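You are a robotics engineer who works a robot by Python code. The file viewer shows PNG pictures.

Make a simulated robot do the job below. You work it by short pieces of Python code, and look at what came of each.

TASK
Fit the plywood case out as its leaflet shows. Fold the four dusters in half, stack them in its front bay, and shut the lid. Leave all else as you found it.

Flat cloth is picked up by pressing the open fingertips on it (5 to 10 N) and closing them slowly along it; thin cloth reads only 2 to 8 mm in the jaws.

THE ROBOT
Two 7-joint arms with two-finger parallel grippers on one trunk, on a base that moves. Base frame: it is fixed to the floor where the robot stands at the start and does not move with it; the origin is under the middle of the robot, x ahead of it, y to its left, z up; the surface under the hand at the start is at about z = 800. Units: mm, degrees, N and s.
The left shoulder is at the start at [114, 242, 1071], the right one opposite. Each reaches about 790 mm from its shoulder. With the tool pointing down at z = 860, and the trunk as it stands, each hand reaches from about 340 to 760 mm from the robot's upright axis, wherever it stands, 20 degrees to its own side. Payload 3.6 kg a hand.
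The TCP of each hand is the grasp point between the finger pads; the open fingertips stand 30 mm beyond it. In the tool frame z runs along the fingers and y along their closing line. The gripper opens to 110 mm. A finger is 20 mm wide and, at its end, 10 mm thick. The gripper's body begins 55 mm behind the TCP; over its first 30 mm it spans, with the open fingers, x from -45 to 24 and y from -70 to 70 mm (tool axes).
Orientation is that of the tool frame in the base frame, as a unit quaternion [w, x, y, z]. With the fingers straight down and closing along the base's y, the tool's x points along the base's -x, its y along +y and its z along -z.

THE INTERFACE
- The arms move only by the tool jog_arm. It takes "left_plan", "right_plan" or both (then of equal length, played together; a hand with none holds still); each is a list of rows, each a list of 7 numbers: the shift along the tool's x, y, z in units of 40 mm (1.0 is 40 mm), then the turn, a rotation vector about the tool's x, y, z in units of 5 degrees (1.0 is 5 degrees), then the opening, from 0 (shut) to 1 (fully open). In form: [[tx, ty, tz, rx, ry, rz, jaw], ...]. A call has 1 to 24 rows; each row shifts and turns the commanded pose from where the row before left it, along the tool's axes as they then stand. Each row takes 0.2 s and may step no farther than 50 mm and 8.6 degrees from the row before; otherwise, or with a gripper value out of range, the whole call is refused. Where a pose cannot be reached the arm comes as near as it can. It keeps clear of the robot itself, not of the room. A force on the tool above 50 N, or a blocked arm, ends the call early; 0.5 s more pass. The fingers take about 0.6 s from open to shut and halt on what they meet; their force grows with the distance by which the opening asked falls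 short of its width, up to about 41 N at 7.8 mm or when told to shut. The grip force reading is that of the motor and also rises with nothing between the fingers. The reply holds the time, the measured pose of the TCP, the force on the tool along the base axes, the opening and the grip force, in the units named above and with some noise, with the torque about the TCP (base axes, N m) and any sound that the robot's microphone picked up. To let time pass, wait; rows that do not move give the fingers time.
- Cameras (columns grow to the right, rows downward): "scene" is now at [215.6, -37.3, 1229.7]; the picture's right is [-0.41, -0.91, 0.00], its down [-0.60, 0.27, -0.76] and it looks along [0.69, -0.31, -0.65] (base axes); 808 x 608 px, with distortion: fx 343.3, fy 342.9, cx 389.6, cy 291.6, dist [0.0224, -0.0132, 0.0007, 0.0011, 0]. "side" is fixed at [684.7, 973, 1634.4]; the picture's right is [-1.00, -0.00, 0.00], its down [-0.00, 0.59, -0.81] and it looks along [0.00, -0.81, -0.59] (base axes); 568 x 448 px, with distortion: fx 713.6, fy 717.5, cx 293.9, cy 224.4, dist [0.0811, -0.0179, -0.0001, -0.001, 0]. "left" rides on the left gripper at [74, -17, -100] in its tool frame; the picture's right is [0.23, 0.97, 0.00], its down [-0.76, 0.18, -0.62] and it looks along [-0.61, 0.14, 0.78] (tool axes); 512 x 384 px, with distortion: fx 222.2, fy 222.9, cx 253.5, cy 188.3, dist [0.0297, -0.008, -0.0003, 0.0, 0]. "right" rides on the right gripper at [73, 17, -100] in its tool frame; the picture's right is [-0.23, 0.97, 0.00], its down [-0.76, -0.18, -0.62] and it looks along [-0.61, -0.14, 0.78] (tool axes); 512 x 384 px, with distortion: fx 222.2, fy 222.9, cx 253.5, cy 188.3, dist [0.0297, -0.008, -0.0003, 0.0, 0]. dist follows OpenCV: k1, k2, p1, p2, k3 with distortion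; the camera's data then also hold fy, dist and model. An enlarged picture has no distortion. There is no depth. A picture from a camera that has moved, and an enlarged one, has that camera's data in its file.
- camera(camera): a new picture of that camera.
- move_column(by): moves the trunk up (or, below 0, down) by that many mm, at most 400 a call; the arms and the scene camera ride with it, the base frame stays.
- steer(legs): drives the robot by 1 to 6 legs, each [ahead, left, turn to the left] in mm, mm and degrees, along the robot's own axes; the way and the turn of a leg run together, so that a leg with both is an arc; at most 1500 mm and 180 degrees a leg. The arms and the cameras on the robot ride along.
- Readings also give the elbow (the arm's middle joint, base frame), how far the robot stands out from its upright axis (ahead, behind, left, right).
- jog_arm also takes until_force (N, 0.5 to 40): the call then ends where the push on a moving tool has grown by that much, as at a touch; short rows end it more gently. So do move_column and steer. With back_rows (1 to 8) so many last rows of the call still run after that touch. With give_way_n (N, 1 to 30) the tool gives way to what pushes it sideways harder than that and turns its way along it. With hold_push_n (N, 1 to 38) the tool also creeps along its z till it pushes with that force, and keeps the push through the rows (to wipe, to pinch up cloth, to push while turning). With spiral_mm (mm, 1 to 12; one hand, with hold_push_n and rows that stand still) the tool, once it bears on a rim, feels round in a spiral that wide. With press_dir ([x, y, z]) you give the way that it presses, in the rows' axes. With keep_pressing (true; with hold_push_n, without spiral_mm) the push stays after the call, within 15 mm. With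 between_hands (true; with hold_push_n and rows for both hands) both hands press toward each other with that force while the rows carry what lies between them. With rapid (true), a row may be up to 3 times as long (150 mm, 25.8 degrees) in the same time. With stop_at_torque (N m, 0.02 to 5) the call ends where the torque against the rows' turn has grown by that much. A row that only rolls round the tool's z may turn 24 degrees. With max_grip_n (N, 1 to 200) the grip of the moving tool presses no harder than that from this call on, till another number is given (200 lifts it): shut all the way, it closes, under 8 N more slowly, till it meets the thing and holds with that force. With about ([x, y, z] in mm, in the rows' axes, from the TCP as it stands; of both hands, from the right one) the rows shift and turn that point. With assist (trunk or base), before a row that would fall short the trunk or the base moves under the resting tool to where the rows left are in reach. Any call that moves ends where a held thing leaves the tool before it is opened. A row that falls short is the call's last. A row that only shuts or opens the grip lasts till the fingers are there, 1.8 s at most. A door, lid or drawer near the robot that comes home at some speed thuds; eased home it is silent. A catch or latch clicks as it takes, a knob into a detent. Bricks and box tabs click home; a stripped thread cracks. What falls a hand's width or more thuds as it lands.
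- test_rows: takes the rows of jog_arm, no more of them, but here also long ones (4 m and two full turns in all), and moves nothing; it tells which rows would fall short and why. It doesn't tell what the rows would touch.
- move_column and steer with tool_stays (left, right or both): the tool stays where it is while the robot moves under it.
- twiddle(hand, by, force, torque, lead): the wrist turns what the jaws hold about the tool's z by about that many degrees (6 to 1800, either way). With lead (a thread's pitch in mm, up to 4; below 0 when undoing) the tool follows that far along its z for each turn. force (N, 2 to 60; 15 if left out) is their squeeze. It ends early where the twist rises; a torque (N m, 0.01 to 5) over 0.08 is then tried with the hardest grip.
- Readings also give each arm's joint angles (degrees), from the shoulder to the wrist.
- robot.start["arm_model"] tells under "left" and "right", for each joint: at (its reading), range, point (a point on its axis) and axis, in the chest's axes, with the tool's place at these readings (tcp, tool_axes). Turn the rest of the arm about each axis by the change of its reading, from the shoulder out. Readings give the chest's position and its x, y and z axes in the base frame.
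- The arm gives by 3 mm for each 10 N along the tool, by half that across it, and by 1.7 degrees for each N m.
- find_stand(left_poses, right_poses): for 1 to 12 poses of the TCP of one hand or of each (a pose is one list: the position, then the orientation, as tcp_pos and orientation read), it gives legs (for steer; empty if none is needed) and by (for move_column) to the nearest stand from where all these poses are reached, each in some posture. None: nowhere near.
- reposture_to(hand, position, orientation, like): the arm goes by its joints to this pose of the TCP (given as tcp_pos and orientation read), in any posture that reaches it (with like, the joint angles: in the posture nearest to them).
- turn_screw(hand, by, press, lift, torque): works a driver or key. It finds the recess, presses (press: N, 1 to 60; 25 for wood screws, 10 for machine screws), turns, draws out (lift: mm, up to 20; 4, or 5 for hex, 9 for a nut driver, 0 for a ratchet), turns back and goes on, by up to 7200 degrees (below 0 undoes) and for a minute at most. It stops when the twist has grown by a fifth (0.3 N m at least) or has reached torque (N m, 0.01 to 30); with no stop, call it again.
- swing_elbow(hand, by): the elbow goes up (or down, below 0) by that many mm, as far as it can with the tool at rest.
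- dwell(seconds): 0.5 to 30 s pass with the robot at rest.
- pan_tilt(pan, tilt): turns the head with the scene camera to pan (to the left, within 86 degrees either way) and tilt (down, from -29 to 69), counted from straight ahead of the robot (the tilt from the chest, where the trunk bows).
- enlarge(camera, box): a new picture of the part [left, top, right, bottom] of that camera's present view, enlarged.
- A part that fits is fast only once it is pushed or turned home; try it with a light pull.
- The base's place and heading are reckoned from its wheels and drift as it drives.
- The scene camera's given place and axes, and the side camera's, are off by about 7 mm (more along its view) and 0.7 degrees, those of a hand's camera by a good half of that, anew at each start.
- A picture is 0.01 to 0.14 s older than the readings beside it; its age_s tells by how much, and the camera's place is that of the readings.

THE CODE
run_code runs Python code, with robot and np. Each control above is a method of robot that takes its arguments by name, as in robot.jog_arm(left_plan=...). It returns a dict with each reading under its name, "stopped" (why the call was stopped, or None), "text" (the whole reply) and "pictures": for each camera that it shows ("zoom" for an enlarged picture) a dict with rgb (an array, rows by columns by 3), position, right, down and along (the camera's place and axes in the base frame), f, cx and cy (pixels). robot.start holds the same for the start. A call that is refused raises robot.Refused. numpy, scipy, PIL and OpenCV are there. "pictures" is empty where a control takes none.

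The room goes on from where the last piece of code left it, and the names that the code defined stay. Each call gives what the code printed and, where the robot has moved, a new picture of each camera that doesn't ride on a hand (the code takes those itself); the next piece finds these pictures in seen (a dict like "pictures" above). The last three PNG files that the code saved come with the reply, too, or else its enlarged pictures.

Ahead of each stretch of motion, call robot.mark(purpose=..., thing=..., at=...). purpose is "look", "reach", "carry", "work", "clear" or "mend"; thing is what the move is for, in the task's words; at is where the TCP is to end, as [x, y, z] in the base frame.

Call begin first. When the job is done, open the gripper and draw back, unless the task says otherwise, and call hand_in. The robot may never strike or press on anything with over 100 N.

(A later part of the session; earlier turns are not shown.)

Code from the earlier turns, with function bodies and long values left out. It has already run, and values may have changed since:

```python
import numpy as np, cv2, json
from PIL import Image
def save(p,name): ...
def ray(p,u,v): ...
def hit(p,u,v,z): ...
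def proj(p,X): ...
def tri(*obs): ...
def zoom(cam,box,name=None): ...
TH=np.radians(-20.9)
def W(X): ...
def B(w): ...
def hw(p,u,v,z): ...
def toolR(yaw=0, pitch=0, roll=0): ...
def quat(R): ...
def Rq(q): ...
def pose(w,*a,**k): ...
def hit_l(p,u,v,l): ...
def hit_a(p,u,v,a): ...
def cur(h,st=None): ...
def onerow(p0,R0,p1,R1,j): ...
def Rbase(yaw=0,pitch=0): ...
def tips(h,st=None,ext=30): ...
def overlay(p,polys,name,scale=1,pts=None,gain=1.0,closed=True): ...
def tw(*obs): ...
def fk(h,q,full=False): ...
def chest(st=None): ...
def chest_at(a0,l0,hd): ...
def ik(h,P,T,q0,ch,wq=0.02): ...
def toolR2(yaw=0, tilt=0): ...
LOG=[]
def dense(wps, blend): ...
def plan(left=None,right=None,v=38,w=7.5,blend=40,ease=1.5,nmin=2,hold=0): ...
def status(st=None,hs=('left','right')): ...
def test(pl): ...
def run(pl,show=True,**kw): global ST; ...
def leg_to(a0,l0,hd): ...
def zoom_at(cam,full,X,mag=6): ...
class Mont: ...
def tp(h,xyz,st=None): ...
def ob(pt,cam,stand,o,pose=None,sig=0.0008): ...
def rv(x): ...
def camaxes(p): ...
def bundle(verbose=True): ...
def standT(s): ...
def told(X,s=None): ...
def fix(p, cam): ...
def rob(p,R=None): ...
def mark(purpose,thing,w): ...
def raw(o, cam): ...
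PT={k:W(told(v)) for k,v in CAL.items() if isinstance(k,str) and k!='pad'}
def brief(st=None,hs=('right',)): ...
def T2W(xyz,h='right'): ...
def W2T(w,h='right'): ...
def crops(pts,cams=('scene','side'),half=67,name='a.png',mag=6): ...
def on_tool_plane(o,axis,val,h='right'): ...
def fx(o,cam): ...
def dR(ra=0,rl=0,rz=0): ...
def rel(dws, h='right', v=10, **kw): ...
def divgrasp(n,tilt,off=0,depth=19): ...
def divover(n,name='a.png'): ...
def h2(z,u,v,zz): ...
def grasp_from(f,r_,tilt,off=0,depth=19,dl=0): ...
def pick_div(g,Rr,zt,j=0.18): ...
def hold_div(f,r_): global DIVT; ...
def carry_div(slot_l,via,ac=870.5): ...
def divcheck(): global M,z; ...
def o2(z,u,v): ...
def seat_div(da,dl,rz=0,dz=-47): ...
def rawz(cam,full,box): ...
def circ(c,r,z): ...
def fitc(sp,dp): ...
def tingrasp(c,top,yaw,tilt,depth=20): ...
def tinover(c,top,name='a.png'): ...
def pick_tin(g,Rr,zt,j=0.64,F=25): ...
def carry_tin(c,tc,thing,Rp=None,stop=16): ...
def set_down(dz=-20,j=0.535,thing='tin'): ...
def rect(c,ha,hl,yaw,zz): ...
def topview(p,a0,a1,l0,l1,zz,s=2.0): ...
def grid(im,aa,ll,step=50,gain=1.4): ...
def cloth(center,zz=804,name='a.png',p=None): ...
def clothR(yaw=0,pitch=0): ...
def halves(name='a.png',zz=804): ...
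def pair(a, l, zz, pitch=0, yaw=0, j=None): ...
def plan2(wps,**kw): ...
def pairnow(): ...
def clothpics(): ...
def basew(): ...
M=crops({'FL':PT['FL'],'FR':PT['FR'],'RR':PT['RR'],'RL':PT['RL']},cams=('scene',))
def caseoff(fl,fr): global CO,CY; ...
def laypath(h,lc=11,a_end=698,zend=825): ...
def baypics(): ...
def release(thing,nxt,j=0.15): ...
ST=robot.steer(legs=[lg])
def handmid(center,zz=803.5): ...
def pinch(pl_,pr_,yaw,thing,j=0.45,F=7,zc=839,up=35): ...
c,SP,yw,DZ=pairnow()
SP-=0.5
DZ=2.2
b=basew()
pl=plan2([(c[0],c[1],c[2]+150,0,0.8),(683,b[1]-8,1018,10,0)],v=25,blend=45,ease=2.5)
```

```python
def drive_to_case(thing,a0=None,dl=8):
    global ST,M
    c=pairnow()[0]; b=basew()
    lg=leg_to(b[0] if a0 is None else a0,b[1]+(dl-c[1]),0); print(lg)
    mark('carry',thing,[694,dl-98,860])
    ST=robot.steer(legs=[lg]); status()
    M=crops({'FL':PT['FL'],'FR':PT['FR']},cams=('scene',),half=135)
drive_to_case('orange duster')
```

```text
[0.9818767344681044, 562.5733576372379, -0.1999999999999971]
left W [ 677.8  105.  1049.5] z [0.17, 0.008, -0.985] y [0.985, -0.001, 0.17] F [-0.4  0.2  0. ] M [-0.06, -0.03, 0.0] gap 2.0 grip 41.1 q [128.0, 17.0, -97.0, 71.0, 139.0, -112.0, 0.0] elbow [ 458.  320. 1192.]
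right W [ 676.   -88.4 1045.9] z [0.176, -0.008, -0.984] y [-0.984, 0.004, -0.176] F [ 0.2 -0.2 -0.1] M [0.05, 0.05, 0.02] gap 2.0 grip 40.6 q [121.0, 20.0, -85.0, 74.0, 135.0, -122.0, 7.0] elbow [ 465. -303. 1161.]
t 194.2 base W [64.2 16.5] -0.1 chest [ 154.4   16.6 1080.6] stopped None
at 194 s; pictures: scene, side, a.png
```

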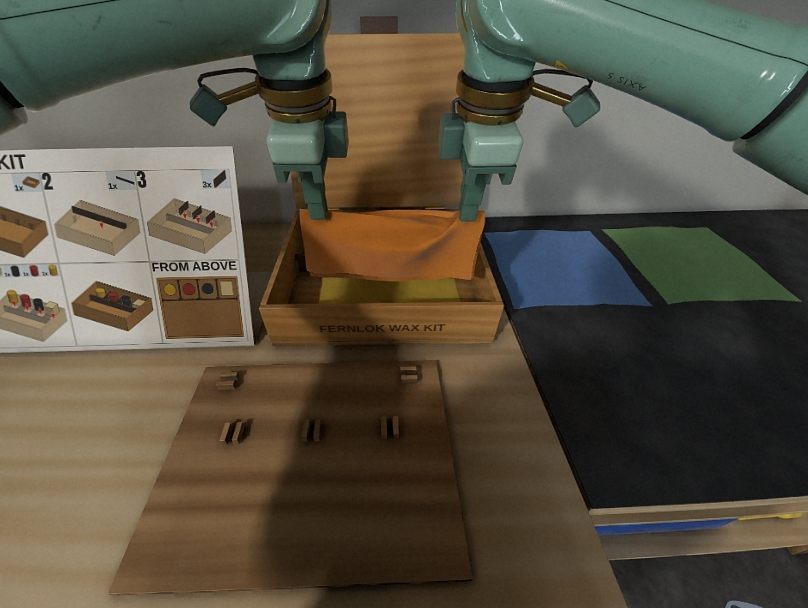

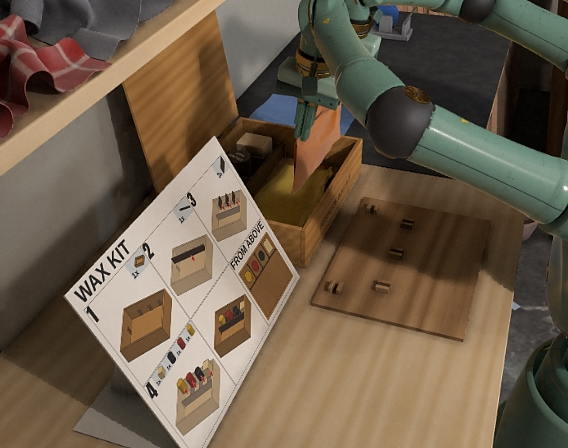

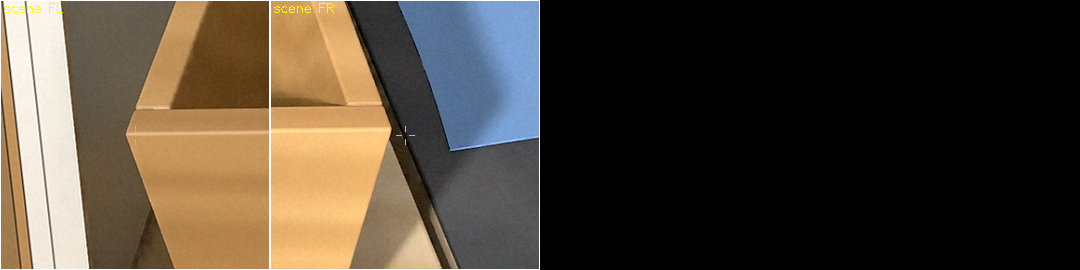

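```python
caseoff((126,134),(391,128))
def lay(h,zend,a_end=698):
    w1,w2=laypath(h,a_end=a_end,zend=zend-h)
    p1=plan2(w1,v=22,blend=25,ease=2)
    if not test(plan2(w1+w2,v=22,blend=10)): return
    run(p1,show=False)
    if ST['stopped']: return
    run(plan2(w2,v=13,blend=12,ease=1.5,hold=1))
lay(4,833)
baypics()
```

```text
[638.1 203.8 890.1] [ 641.1 -153.3  890.1] offset [1.5 2.6 0. ] yaw 0.4813309855777914
16 rows: every row is in reach
>> ["left joints allow a turn about the tool's z of: [150.0, -210.0]", "right joints allow a turn about the tool's z of: [200.0, -140.0]"]
>> ["left joints allow a turn about the tool's z of: [170.0, -190.0]", "right joints allow a turn about the tool's z of: [180.0, -170.0]"]
left W [690.9 110.8 863.1] z [0.241, 0.004, -0.971] y [0.971, 0.009, 0.241] F [-0.4  0.4  0.3] M [-0.06, -0.01, -0.01] gap 2.0 grip 41.2 q [109.0, 20.0, -101.0, 81.0, 109.0, -88.0, -1.0] elbow [ 476.  341. 1092.]
right W [692.9 -83.6 861.1] z [0.242, -0.004, -0.97] y [-0.97, -0.009, -0.242] F [ 0.  -0.1 -0.1] M [0.05, 0.01, 0.02] gap 2.0 grip 41.0 q [100.0, 22.0, -87.0, 81.0, 103.0, -100.0, -0.0] elbow [ 472. -314. 1048.]
t 200.3 base W [64.2 16.6] -0.1 chest [ 154.8   17.5 1080.2] stopped None
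left joints allow a turn about the tool's z of [170.0, -190.0]
right joints allow a turn about the tool's z of [180.0, -170.0]
at 200 s; pictures: scene, side, b.png, a.png, c.png
```

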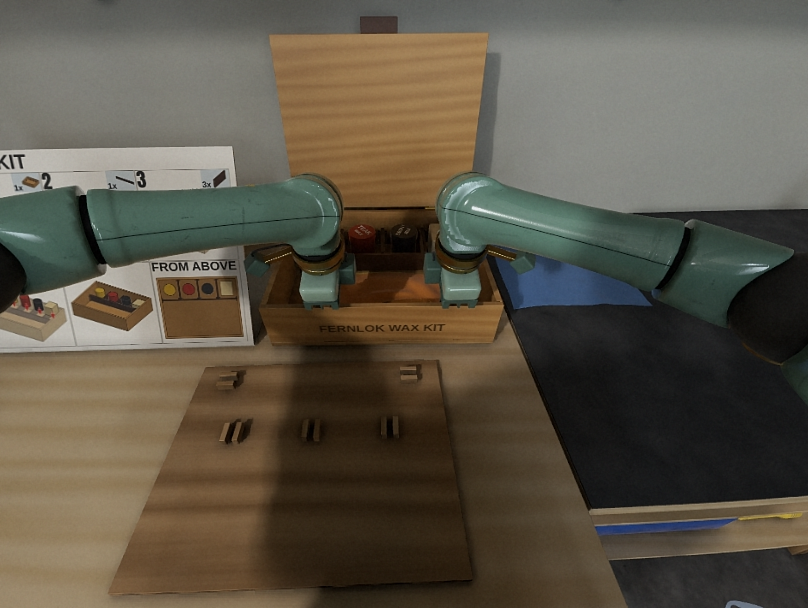

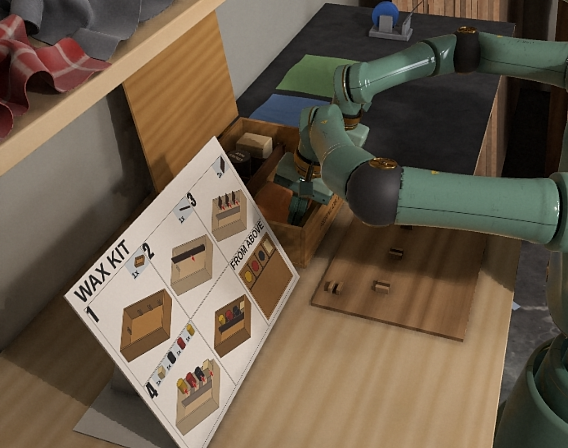

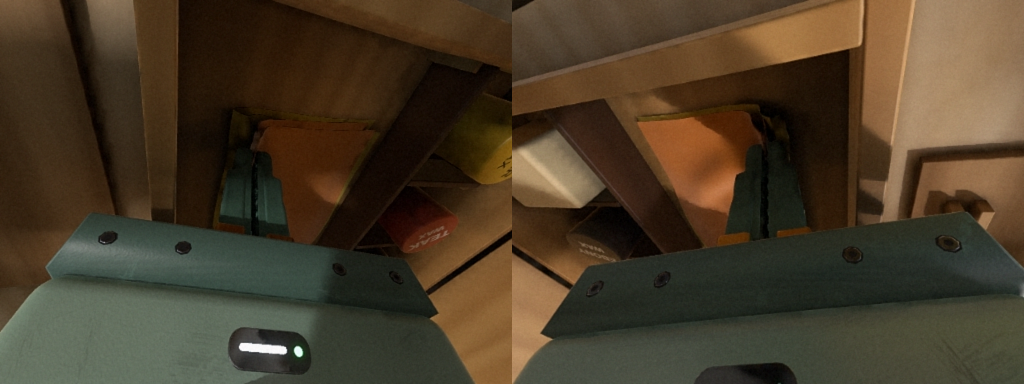

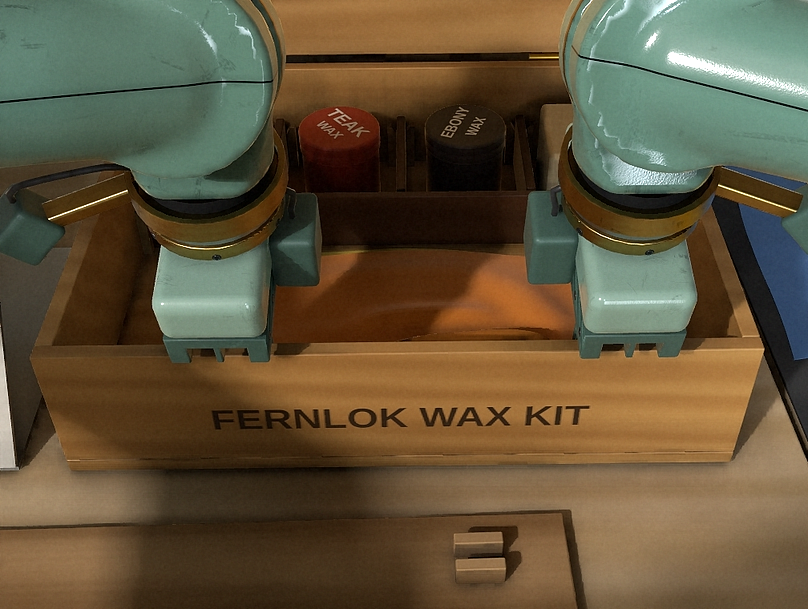

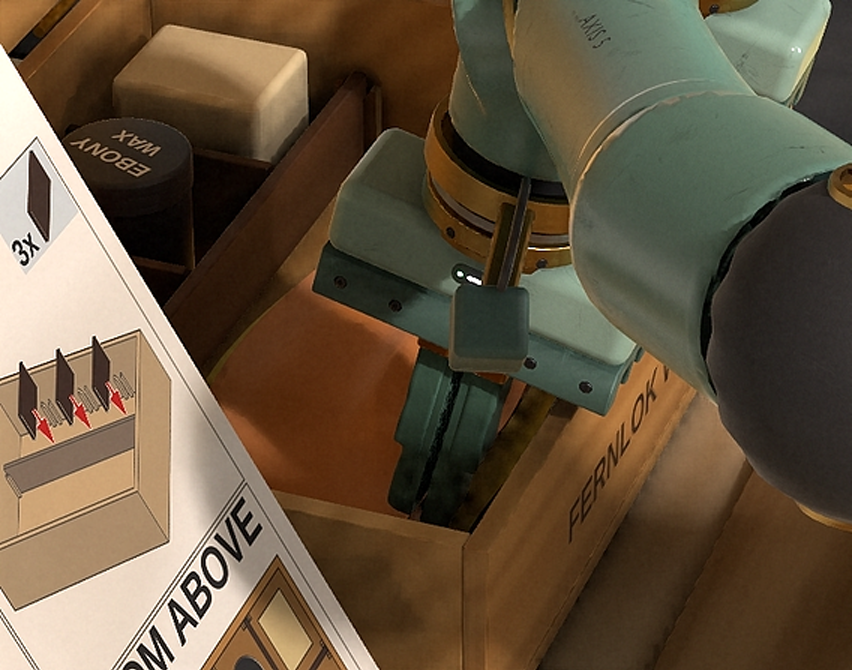

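```python
b=basew()
release('orange duster',(700,b[1],950,0,0,0.45))
baypics()
```

```text
>> ['left_mean force: [-0.2, 0.59, 0.4]', 'right_mean force: [-0.02, -0.05, -0.15]', "left joints allow a turn about the tool's z of: [170.0, -190.0]", "right joints allow a turn about the tool's z of: [180.0, -170.0]"]
gaps 17.2 16.0 [-0.3  0.6  0.5] [ 0.   0.  -0.2]
8 rows: every row is in reach
>> ["left joints allow a turn about the tool's z of: [190.0, -190.0]", "right joints allow a turn about the tool's z of: [190.0, -190.0]"]
left W [699.2 114.8 981. ] z [0.001, -0.003, -1.0] y [1.0, -0.002, 0.001] F [-0.7  0.2  0.2] M [-0.03, -0.1, 0.0] gap 49.9 grip 0.1 q [119.0, 12.0, -98.0, 58.0, 142.0, -114.0, -7.0] elbow [ 476.  298. 1148.]
right W [699.2 -81.6 978.7] z [0.003, 0.005, -1.0] y [-1.0, -0.002, -0.003] F [ 0.  -0.1 -0.3] M [0.04, 0.01, 0.02] gap 49.9 grip 0.1 q [114.0, 13.0, -87.0, 59.0, 136.0, -122.0, -2.0] elbow [ 480. -267. 1123.]
t 203.3 base W [64.2 16.6] -0.1 chest [ 154.9   17.4 1080.2] stopped None
left joints allow a turn about the tool's z of [190.0, -190.0]
right joints allow a turn about the tool's z of [190.0, -190.0]
at 203 s; pictures: scene, side, b.png, a.png, c.png
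```

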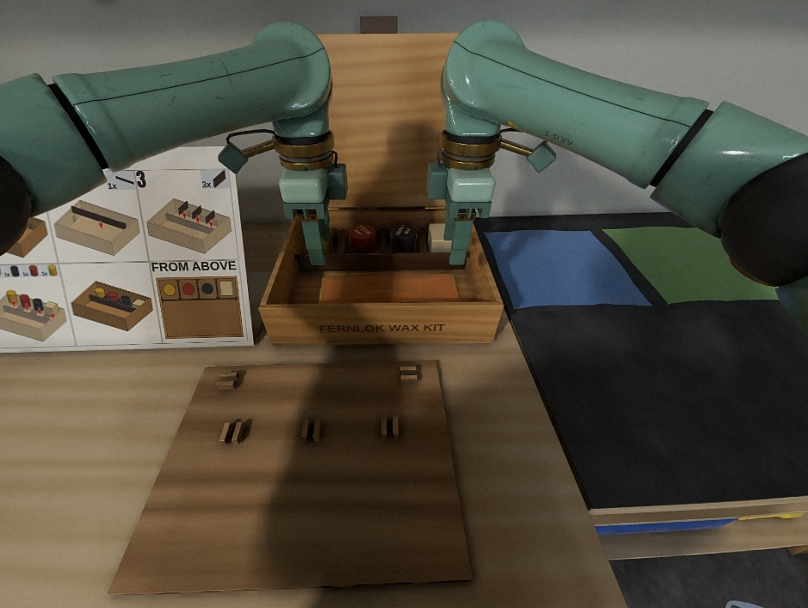

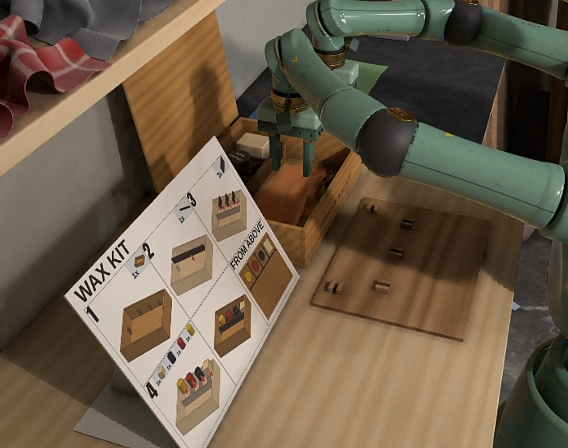

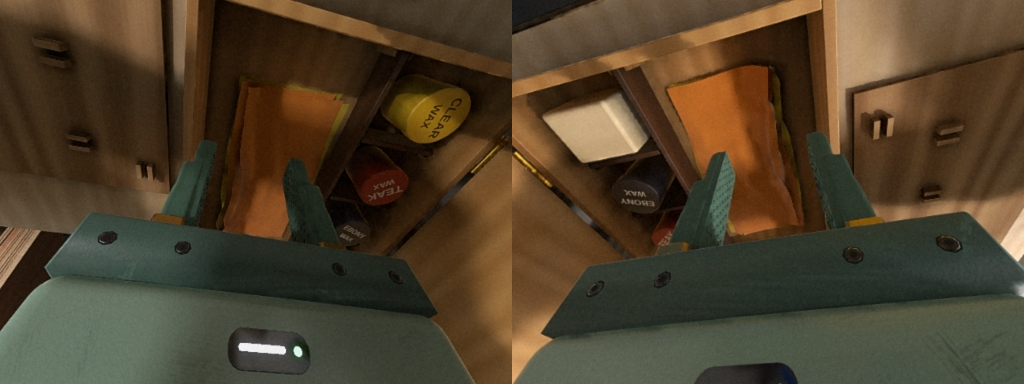

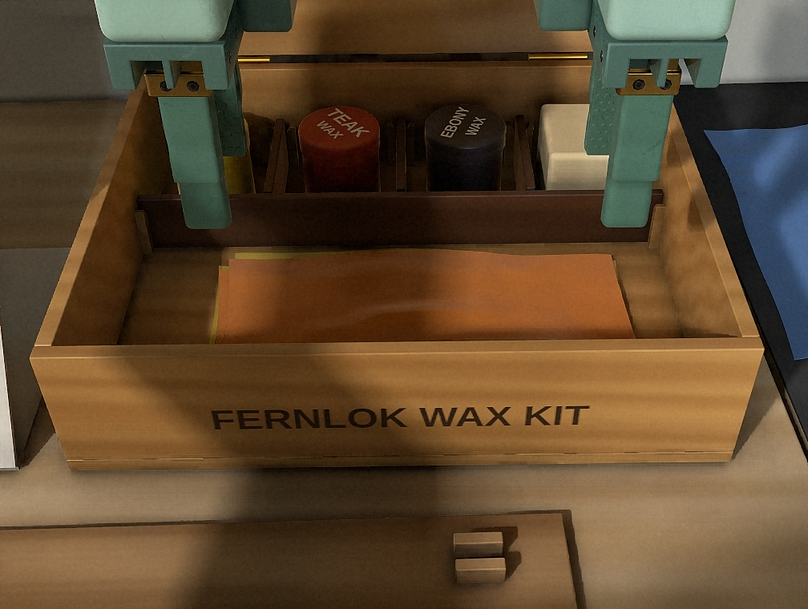

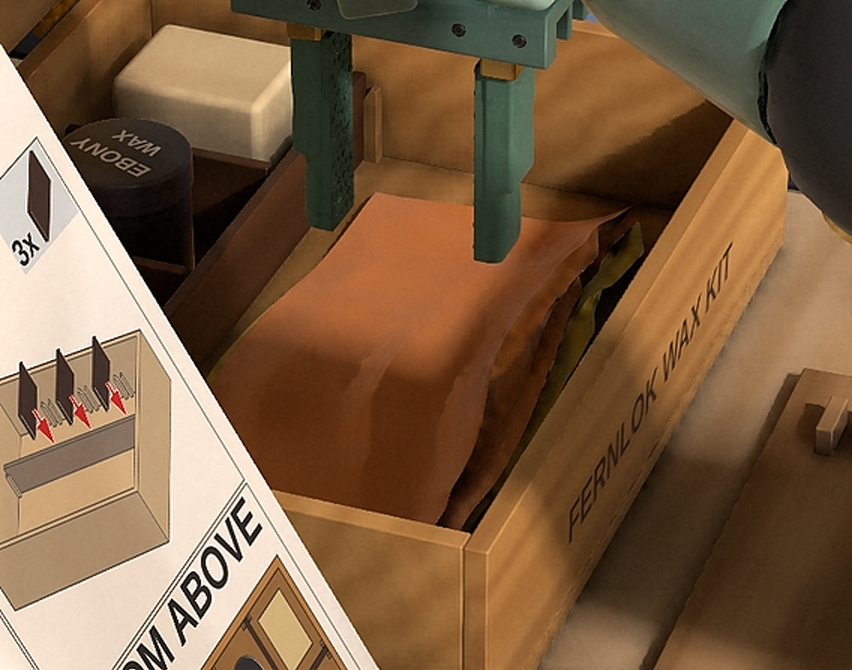

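```python
zl=fix(zoom('left',[200,60,370,240]),'left'); zr=fix(zoom('right',[130,40,320,240]),'right')
overlay(zl,[],'a.png',2,gain=2.2); overlay(zr,[],'b.png',2,gain=1.6)
dz=fix(zoom('side',[255,150,350,235]),'side'); overlay(dz,[],'c.png',1.6,gain=2.0)
```

```text
at 203 s; pictures: a.png, b.png, c.png
```

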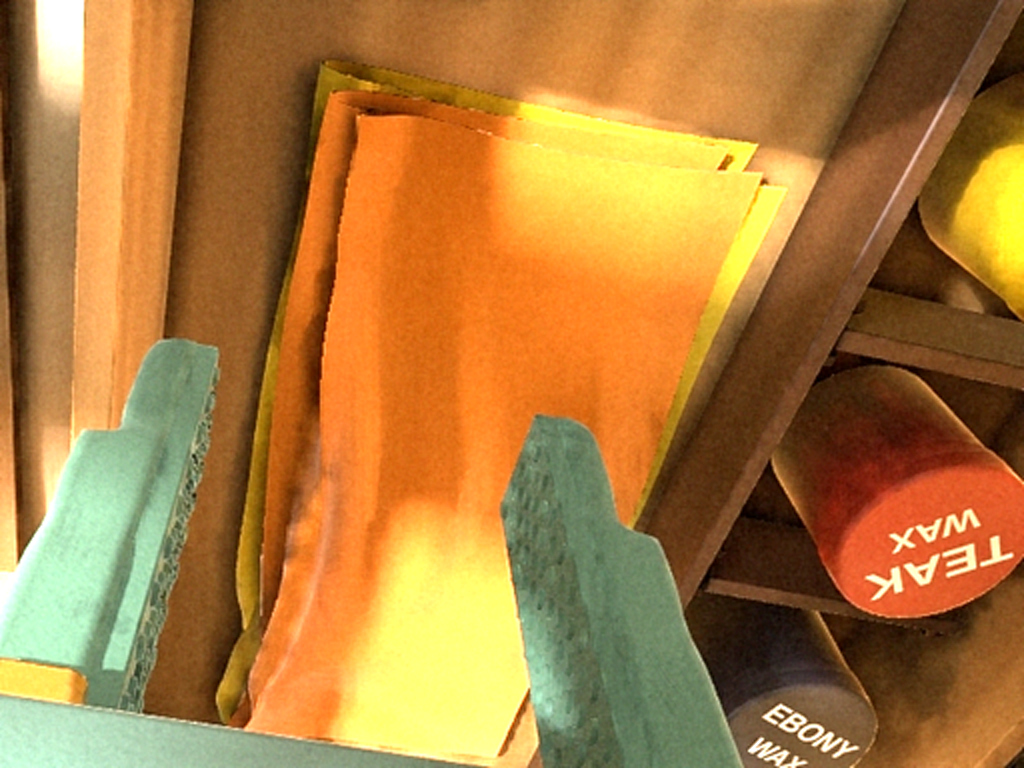

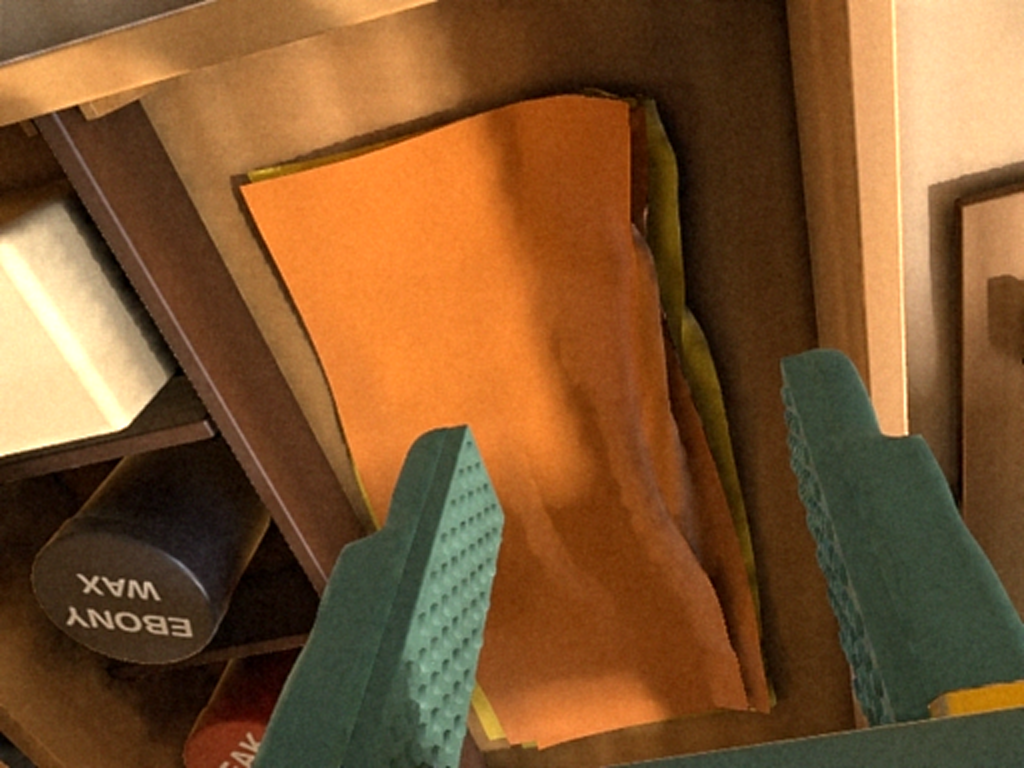

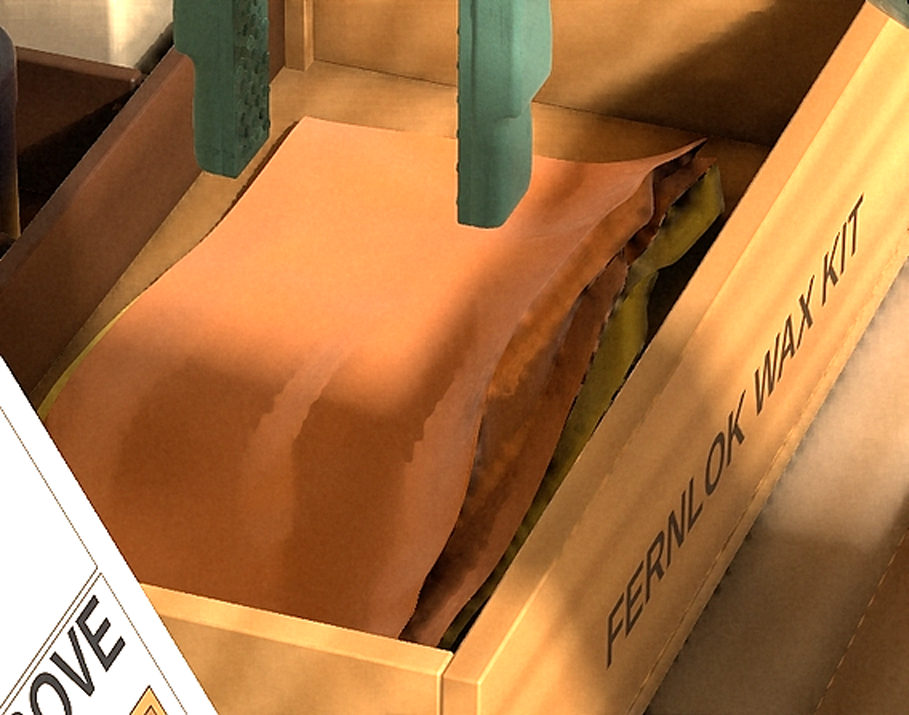

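```python
def o2(z,u,v): return (z,u/2-.25,v/2-.25)
print('orange top fold L',tw(o2(zl,359,115),o2(zr,746,711)))
print('orange low fold L',tw(o2(zl,332,94),o2(zr,768,711)))
print('orange top corner L',tw(o2(zl,761,173),o2(zr,540,748)))
print('orange top corner R',tw(o2(zl,497,756),o2(zr,240,186)))
dz2=dict(dz); 
print('yellow fold L',h2(zl,324,62,819),'yellow corners L',h2(zl,756,143,815),h2(zl,785,186,817),'orange low corner',h2(zl,727,155,820))
print('orange fold R',h2(zr,629,102,838),h2(zr,629,102,830),'yellow fold R',h2(zr,652,100,822))
for zz in (830,838,846): print(zz,hw(dz,703/1.6,140/1.6,zz)+CO, hw(dz,490/1.6,380/1.6,zz)+CO)
s=fix(robot.camera(camera='scene')['pictures']['scene'],'scene')
print('strap tip',hw(s,728,603,0))
sF=[l for l in LOG if 0]
```

```text
orange top fold L (array([693.2, 128.1, 825.7]), [2.4, 2.4])
orange low fold L (array([684.8, 131.3, 824.8]), [1.7, 1.7])
orange top corner L (array([794.1, 137.5, 823.1]), [4.3, 4.3])
orange top corner R (array([ 803.5, -112.8,  820.8]), [0.2, 0.2])
yellow fold L [679.8 136.8 819. ] yellow corners L [797.5 142.5 815. ] [809.7 134.2 817. ] orange low corner [789.2 138.8 820. ]
orange fold R [ 692.9 -112.1  838. ] [ 693.2 -110.6  830. ] yellow fold R [ 687.5 -108.3  822. ]
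830 [ 695.  -115.8  830. ] [707.5   9.3 830. ]
838 [ 691.  -103.1  838. ] [703.4  20.7 838. ]
846 [686.9 -90.5 846. ] [699.2  32.2 846. ]
strap tip [ 403.  -888.7    0. ]
at 203 s; pictures: none, as the robot has not moved
```

```python
def legs_via(pts):
    global ST
    st0=ST; out=[]
    for a0,l0,hd in pts:
        out.append(leg_to(a0,l0,hd)); ST=dict(ST); w=B([a0,l0,0]); ST['robot x, y, heading']=[w[0],w[1],hd+np.degrees(TH)]
    ST=st0; return out
lg=legs_via([(64,-315,0),(182,-402,3.5)]); print(lg)
mark('reach','blue duster',[848,-438,835])
ST=robot.steer(legs=lg); status(); print(ST['text'][-300:])
cs=cloth((848,-338),804,'a.png')
```

```text
[[0.0854360294676063, -331.5960148380511, 0.10000000000000332], [115.30604022486243, -90.57704938807242, 3.4999999999999987]]
left W [ 808.  -245.3  980.8] z [0.001, -0.003, -1.0] y [0.998, 0.067, 0.0] F [-0.3  0.3  0.1] M [-0.04, -0.06, -0.01] gap 49.9 grip 0.1 q [119.0, 13.0, -98.0, 58.0, 142.0, -114.0, -7.0] elbow [ 572.  -77. 1148.]
right W [ 821.4 -441.5  978.6] z [0.003, 0.005, -1.0] y [-0.998, -0.068, -0.004] F [-0.  -0.2 -0.1] M [0.06, -0.02, 0.03] gap 49.9 grip 0.1 q [114.0, 13.0, -87.0, 59.0, 136.0, -122.0, -2.0] elbow [ 615. -642. 1123.]
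t 207.8 base W [ 178.9 -384.7] 3.8 chest [ 271.7 -379.2 1080.2] stopped None
1123.0]
trunk travel left (down, up): [-193.0, 570.0]
robot x, y, heading: [29.9, -423.2, -17.1]
stands out: [690.0, 300.0, 350.0, 360.0]
chest position: [118.5, -451.2, 1080.2]
chest axes: [[0.9233, -0.2826, -0.2599], [0.2926, 0.9562, -0.0002], [0.2486, -0.0759, 0.9656]]
head pan, tilt: [0.1, 41.9]
{'nl': [721.0, -204.5], 'nr': [728.0, -451.5], 'fl': [975.5, -202.0], 'fr': [980.0, -445.5]} centroid [ 854.9 -327.6]
95 near 723.5 far 979.5 mid 851.5
50 near 728.0 far 984.5 mid 856.25
0 near 727.5 far 987.5 mid 857.5
-50 near 731.5 far 982.0 mid 856.75
-95 near 729.5 far 975.5 mid 852.5
left -203.0 right -457.0
at 208 s; pictures: scene, side, a.png
```

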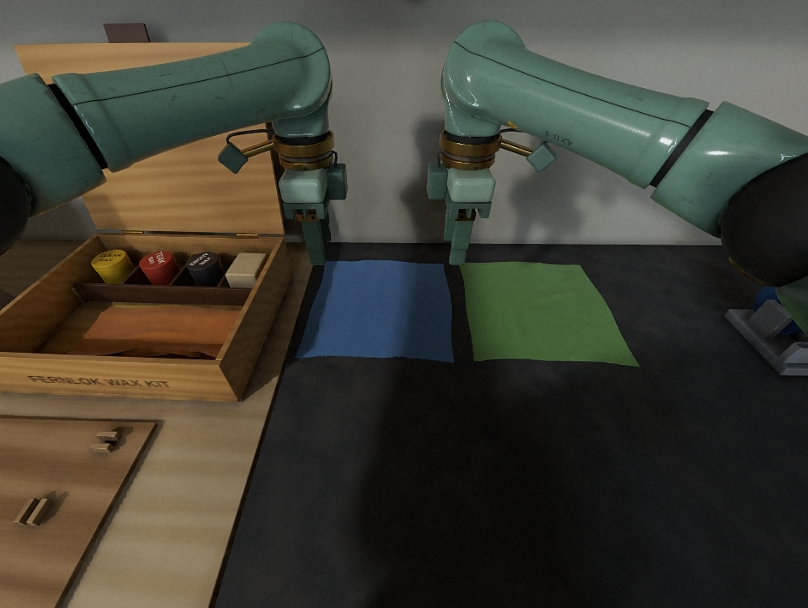

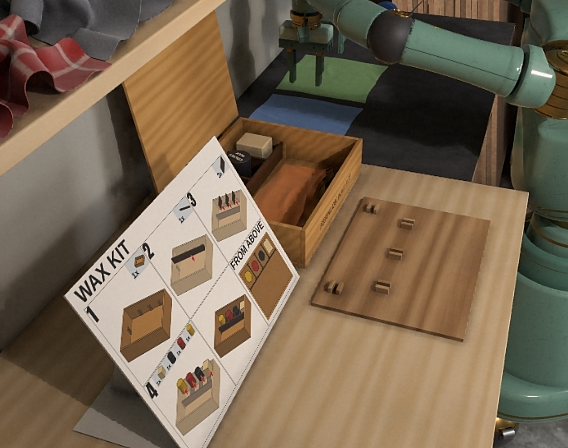

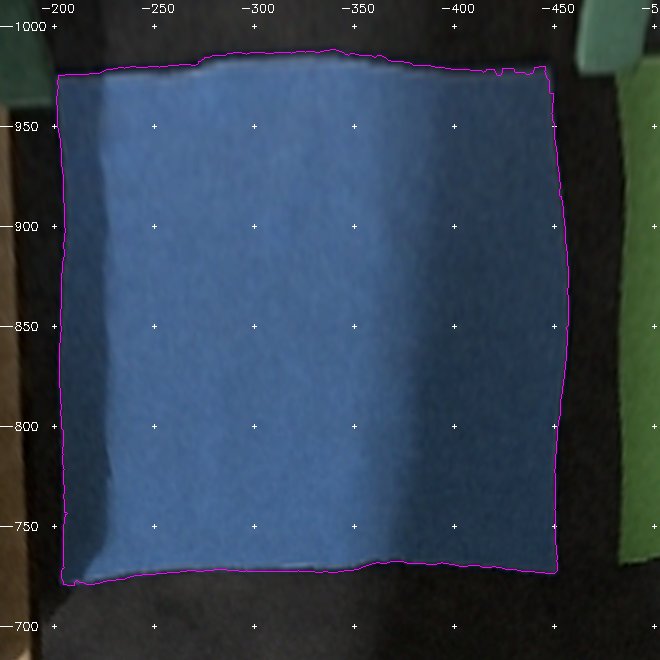

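```python
o=handmid((853,-328))
RLc,RRc=clothR(1.2)
for a_ in (0,8):
    pl=plan(left=[(B([848+a_,-234,870]),RLc,0.33),(B([848+a_,-234,832]),RLc,0.33)],right=[(B([856+a_,-430,870]),RRc,0.33),(B([856+a_,-430,830]),RRc,0.33)],v=34,blend=20,ease=2); test(pl)
c_,C_=chest()
for h,w,s in(('left',[848,-234,1026],1),('right',[856,-430,1024],-1)): print(h,np.linalg.norm(B(w)-c_-C_@np.array([19.3,s*241.7,0.2])))
```

```text
left near,far [[723.0, 975.5], [721.0, 974.5], [719.0, 973.0]] mid [849.2 847.8 846. ] edge -206.5
right near,far [[730.0, 979.0], [728.5, 979.0], [727.5, 979.0]] mid [854.5 853.8 853.2] edge -459.5
7 rows: every row is in reach
7 rows: every row is in reach
left 584.3207030902579
right 583.2257495426273
at 208 s; pictures: scene, side, c.png
```

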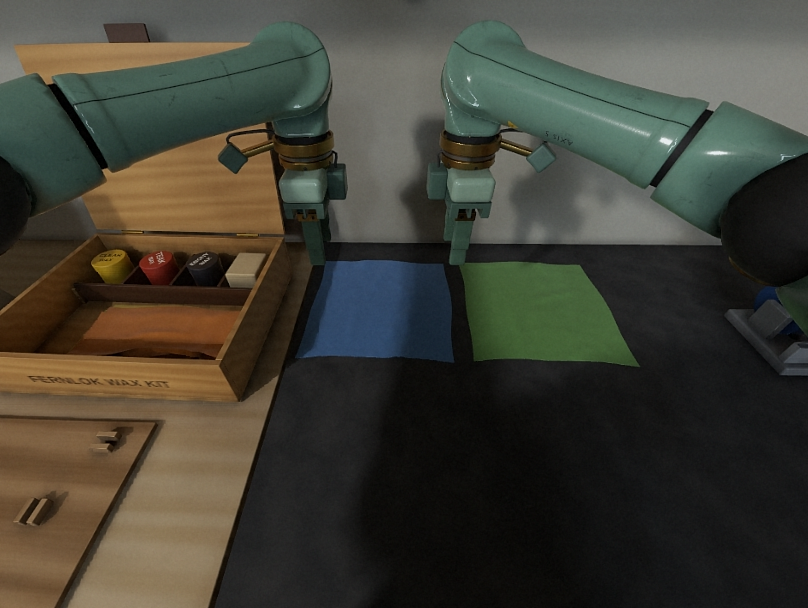

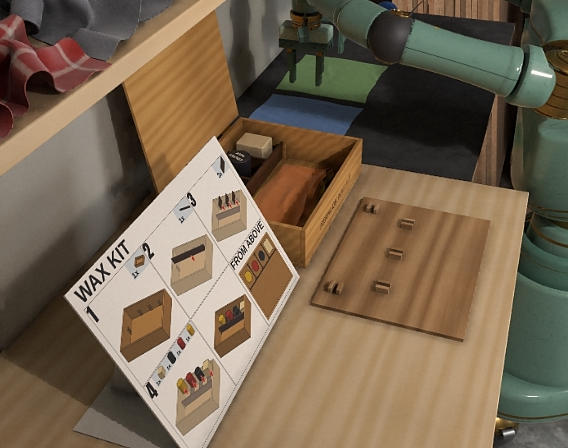

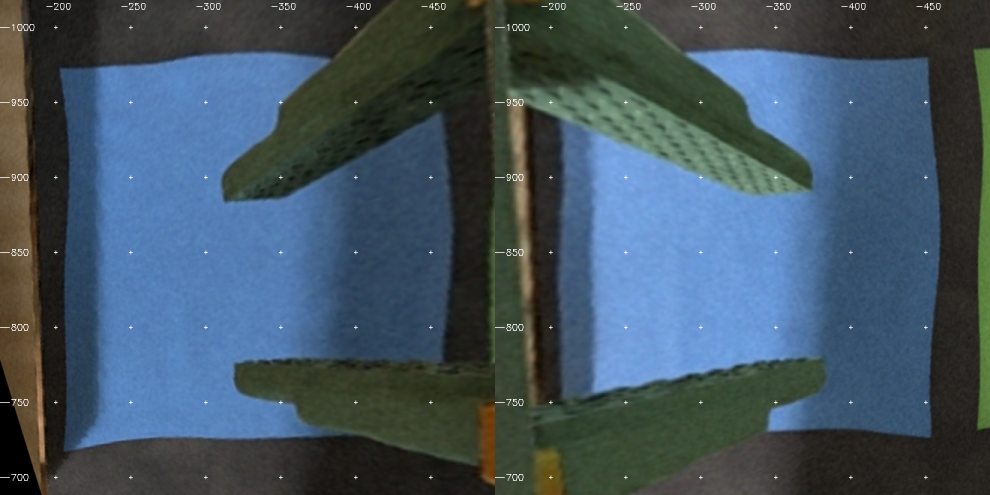

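```python
def pinch(pl_,pr_,yaw,thing,j=0.33,F=6,zc=839,up=35):
    RLc,RRc=clothR(yaw)
    mark('reach',thing,[pr_[0],pr_[1],834])
    pl=plan(left=[(B([*pl_,zc+up]),RLc,j),(B([*pl_,zc+1.5]),RLc,j)],right=[(B([*pr_,zc+up]),RRc,j),(B([*pr_,zc]),RRc,j)],v=30,blend=20,ease=2)
    if not test(pl): return False
    run(pl)
    if ST['stopped']: return False
    mark('work',thing,[pr_[0],pr_[1],834])
    rows=[[0,0,0,0,0,0,j]]*4+[[0,0,0,0,0,0,x] for x in (0.28,0.23,0.18,0.13,0.0,0.0)]
    run({'left_plan':rows,'right_plan':rows},hold_push_n=F)
    return True
pinch((848.5,-234),(854.5,-430.5),1.0,'blue duster',zc=840)
halves()
Image.fromarray(np.hstack([zoom(c,[190,90,320,230])['rgb'] for c in('left','right')])).save('b.png')
```

```text
7 rows: every row is in reach
>> ["left joints allow a turn about the tool's z of: [150.0, -210.0]", "right joints allow a turn about the tool's z of: [200.0, -160.0]"]
left W [ 848.4 -234.6  841.7] z [-0.004, -0.002, -1.0] y [1.0, 0.014, -0.004] F [-0.6 -0.   0.2] M [0.0, -0.09, 0.0] gap 35.9 grip 0.1 q [102.0, 5.0, -96.0, 40.0, 125.0, -102.0, -27.0] elbow [ 586. -116. 1059.]
right W [ 853.7 -431.   839.5] z [-0.001, 0.003, -1.0] y [-1.0, -0.021, 0.0] F [ 0.1 -0.3 -0.3] M [0.06, 0.02, 0.02] gap 35.9 grip 0.1 q [99.0, 5.0, -85.0, 43.0, 117.0, -107.0, -16.0] elbow [ 617. -599. 1043.]
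t 209.7 base W [ 178.9 -384.6] 3.8 chest [ 271.4 -379.4 1080.3] stopped None
left joints allow a turn about the tool's z of [150.0, -210.0]
right joints allow a turn about the tool's z of [200.0, -160.0]
>> ['left_mean force: [-1.1, 0.79, 4.93]', 'right_mean force: [0.55, -0.59, 4.9]', "left joints allow a turn about the tool's z of: [150.0, -210.0]", "right joints allow a turn about the tool's z of: [200.0, -150.0]"]
left W [ 848.3 -234.5  836.6] z [0.004, -0.001, -1.0] y [1.0, 0.017, 0.004] F [-1.9 -0.8  6.1] M [-0.04, -0.03, 0.01] gap 1.6 grip 40.9 q [102.0, 5.0, -95.0, 39.0, 124.0, -101.0, -28.0] elbow [ 586. -116. 1055.]
right W [ 854.  -430.5  834.8] z [0.006, 0.006, -1.0] y [-1.0, -0.019, -0.006] F [1.8 0.3 6.2] M [0.0, -0.04, 0.01] gap 1.6 grip 40.4 q [98.0, 5.0, -85.0, 42.0, 116.0, -106.0, -17.0] elbow [ 617. -597. 1040.]
t 213.5 base W [ 178.9 -384.6] 3.8 chest [ 270.3 -379.8 1080.3] stopped None
left_mean force [-1.1, 0.79, 4.93]
right_mean force [0.55, -0.59, 4.9]
left joints allow a turn about the tool's z of [150.0, -210.0]
right joints allow a turn about the tool's z of [200.0, -150.0]
at 214 s; pictures: scene, side, a.png, b.png
```

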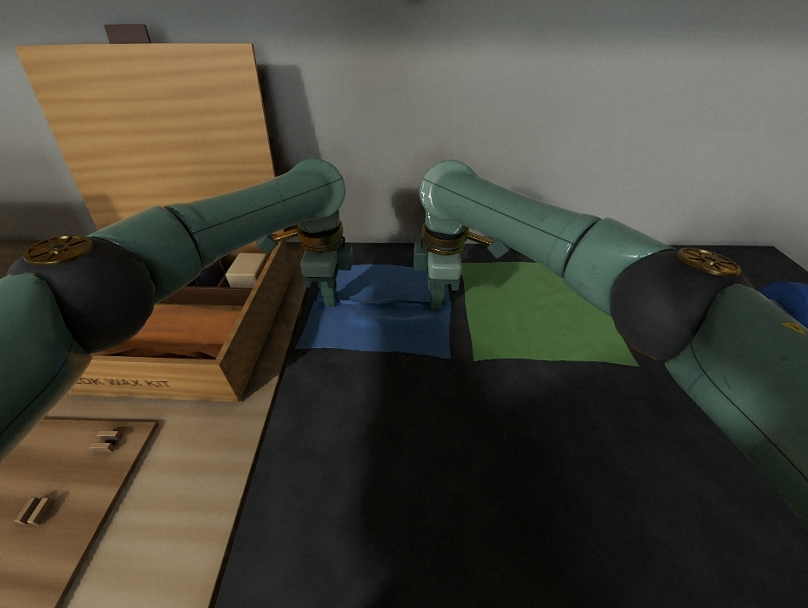

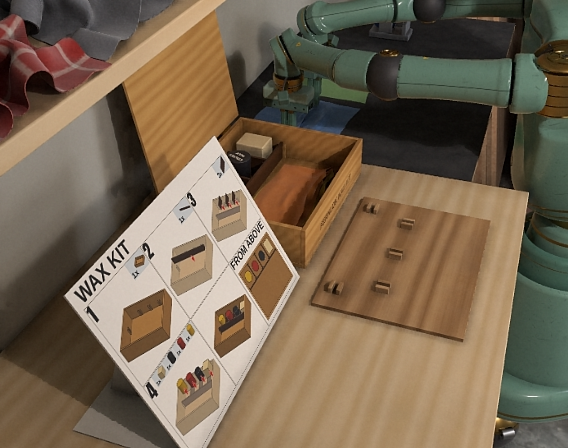

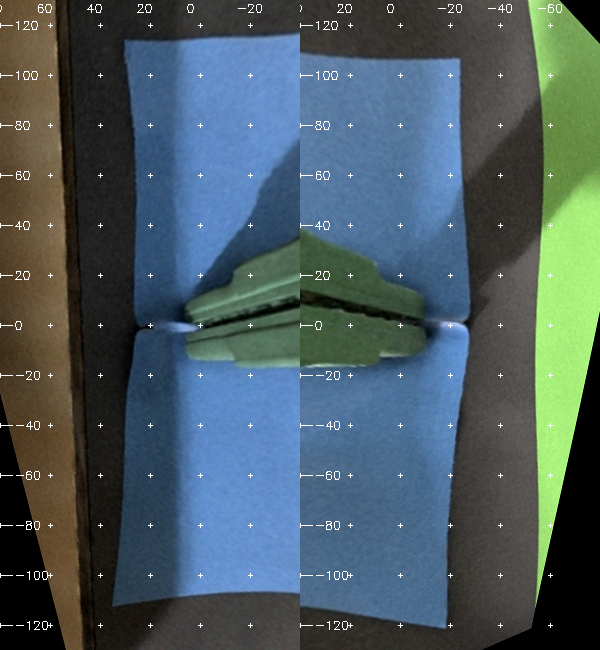

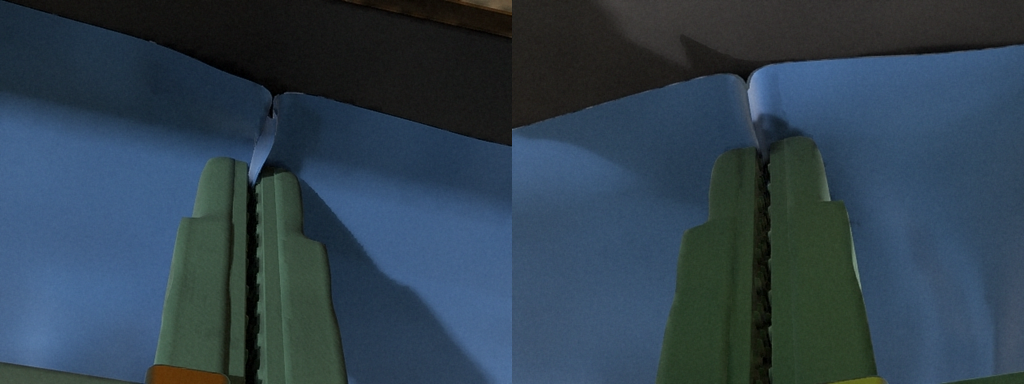

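```python
c,SP,yw,DZ=pairnow(); print(c,SP,yw,DZ); SP-=0.5; DZ=2.2
b=basew(); hd=np.radians(b[2]); e=np.array([b[0]+619*np.cos(hd)+8*np.sin(hd),b[1]+619*np.sin(hd)-8*np.cos(hd)])
mark('work','blue duster',[e[0],e[1]-98,1048])
pl=plan2([(c[0]-2,c[1],c[2]+135,4,yw),(e[0],e[1],1022,10,b[2])],v=22,blend=40,ease=3)
if test(pl): run(pl)
clothpics()
```

```text
[ 851.3 -332.4  805.7] 195.8674753803691 1.67743680783513 1.799279688681736
14 rows: every row is in reach
>> ["left joints allow a turn about the tool's z of: [200.0, -200.0]", "right joints allow a turn about the tool's z of: [200.0, -200.0]"]
left W [ 786.4 -254.2 1049.8] z [0.165, 0.003, -0.986] y [0.984, 0.065, 0.165] F [-0.4  0.1  0.1] M [-0.06, -0.01, -0.03] gap 1.6 grip 40.5 q [126.0, 18.0, -94.0, 72.0, 138.0, -114.0, 1.0] elbow [ 555.  -51. 1184.]
right W [ 799.6 -448.5 1046.5] z [0.163, -0.008, -0.987] y [-0.985, -0.064, -0.162] F [ 0.4  0.1 -0.1] M [0.06, 0.08, 0.01] gap 1.6 grip 41.3 q [120.0, 19.0, -84.0, 73.0, 136.0, -125.0, 8.0] elbow [ 604. -673. 1157.]
t 216.7 base W [ 178.9 -384.6] 3.8 chest [ 271.3 -379.7 1080. ] stopped None
left joints allow a turn about the tool's z of [200.0, -200.0]
right joints allow a turn about the tool's z of [200.0, -200.0]
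at 218 s; pictures: scene, side, b.png, a.png, c.png
```

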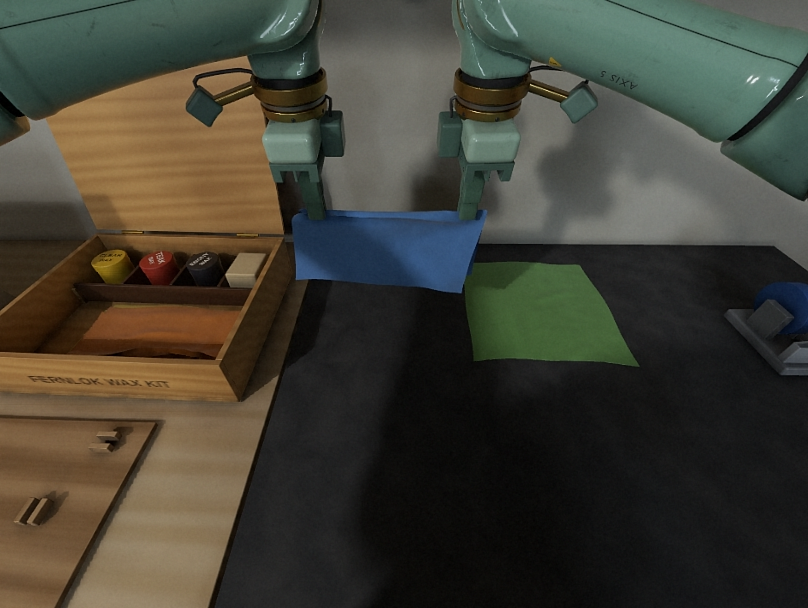

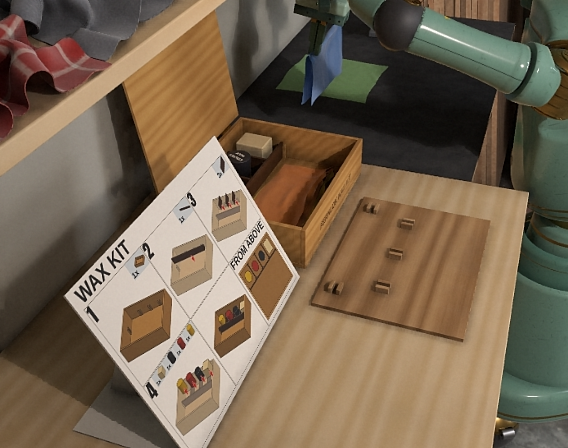

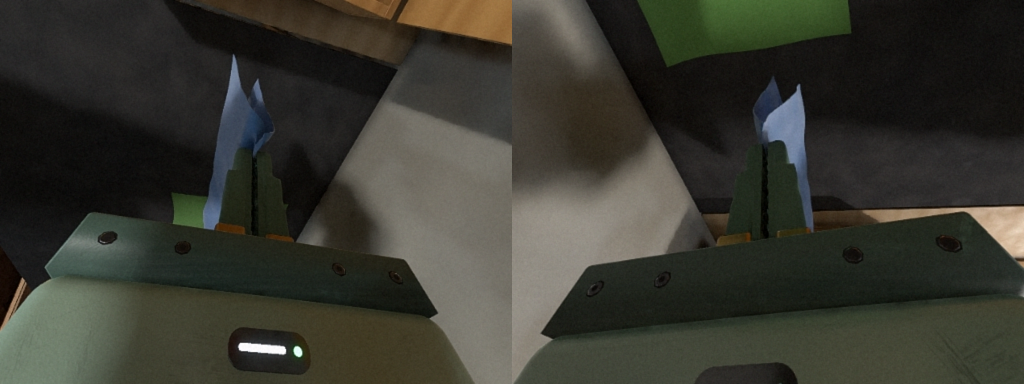

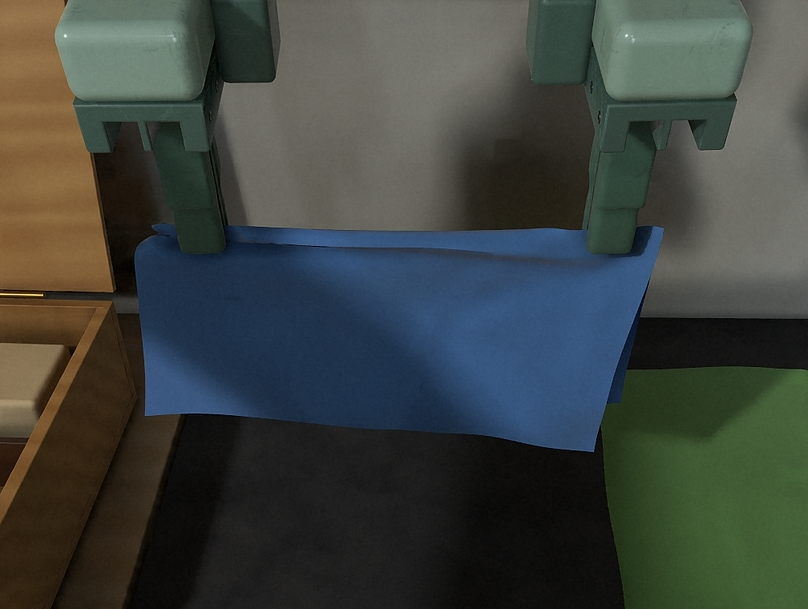

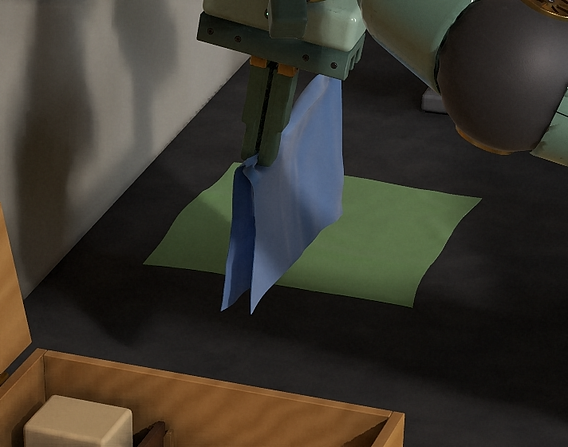

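```python
s=fix(robot.camera(camera='scene')['pictures']['scene'],'scene'); d=fix(robot.camera(camera='side')['pictures']['side'],'side')
c=pairnow()[0]-[0,0,40]
sa=fix(zoom_at('scene',s,B(c),2.7),'scene'); da=fix(zoom_at('side',d,B(c),3),'side')
lc=fix(robot.camera(camera='left')['pictures']['left'],'left'); rc=fix(robot.camera(camera='right')['pictures']['right'],'right')
print('near L',tw((sa,146,415),(da,251,314),(lc,234,55)))
print('far L',tw((da,221,311),(lc,258,78)))
print('near R',tw((sa,594,451),(rc,801-512,84)))
print('far R',tw((sa,621,403),(rc,773-512,76)))
print(T2W([0,0,30],'left'),T2W([0,0,30],'right'))
```

```text
near L (array([ 776.4, -211.9,  918. ]), [0.1, 0.6, 0.7])
far L (array([ 805.7, -226.2,  909.1]), [0.7, 0.7])
near R (array([ 788.7, -457.9,  892.8]), [0.5, 0.5])
far R (array([ 813.6, -472.8,  908.1]), [0.2, 0.2])
[ 791.4 -254.1 1020.2] [ 804.5 -448.7 1016.9]
at 218 s; pictures: 517_zoom.png, 518_zoom.png
```

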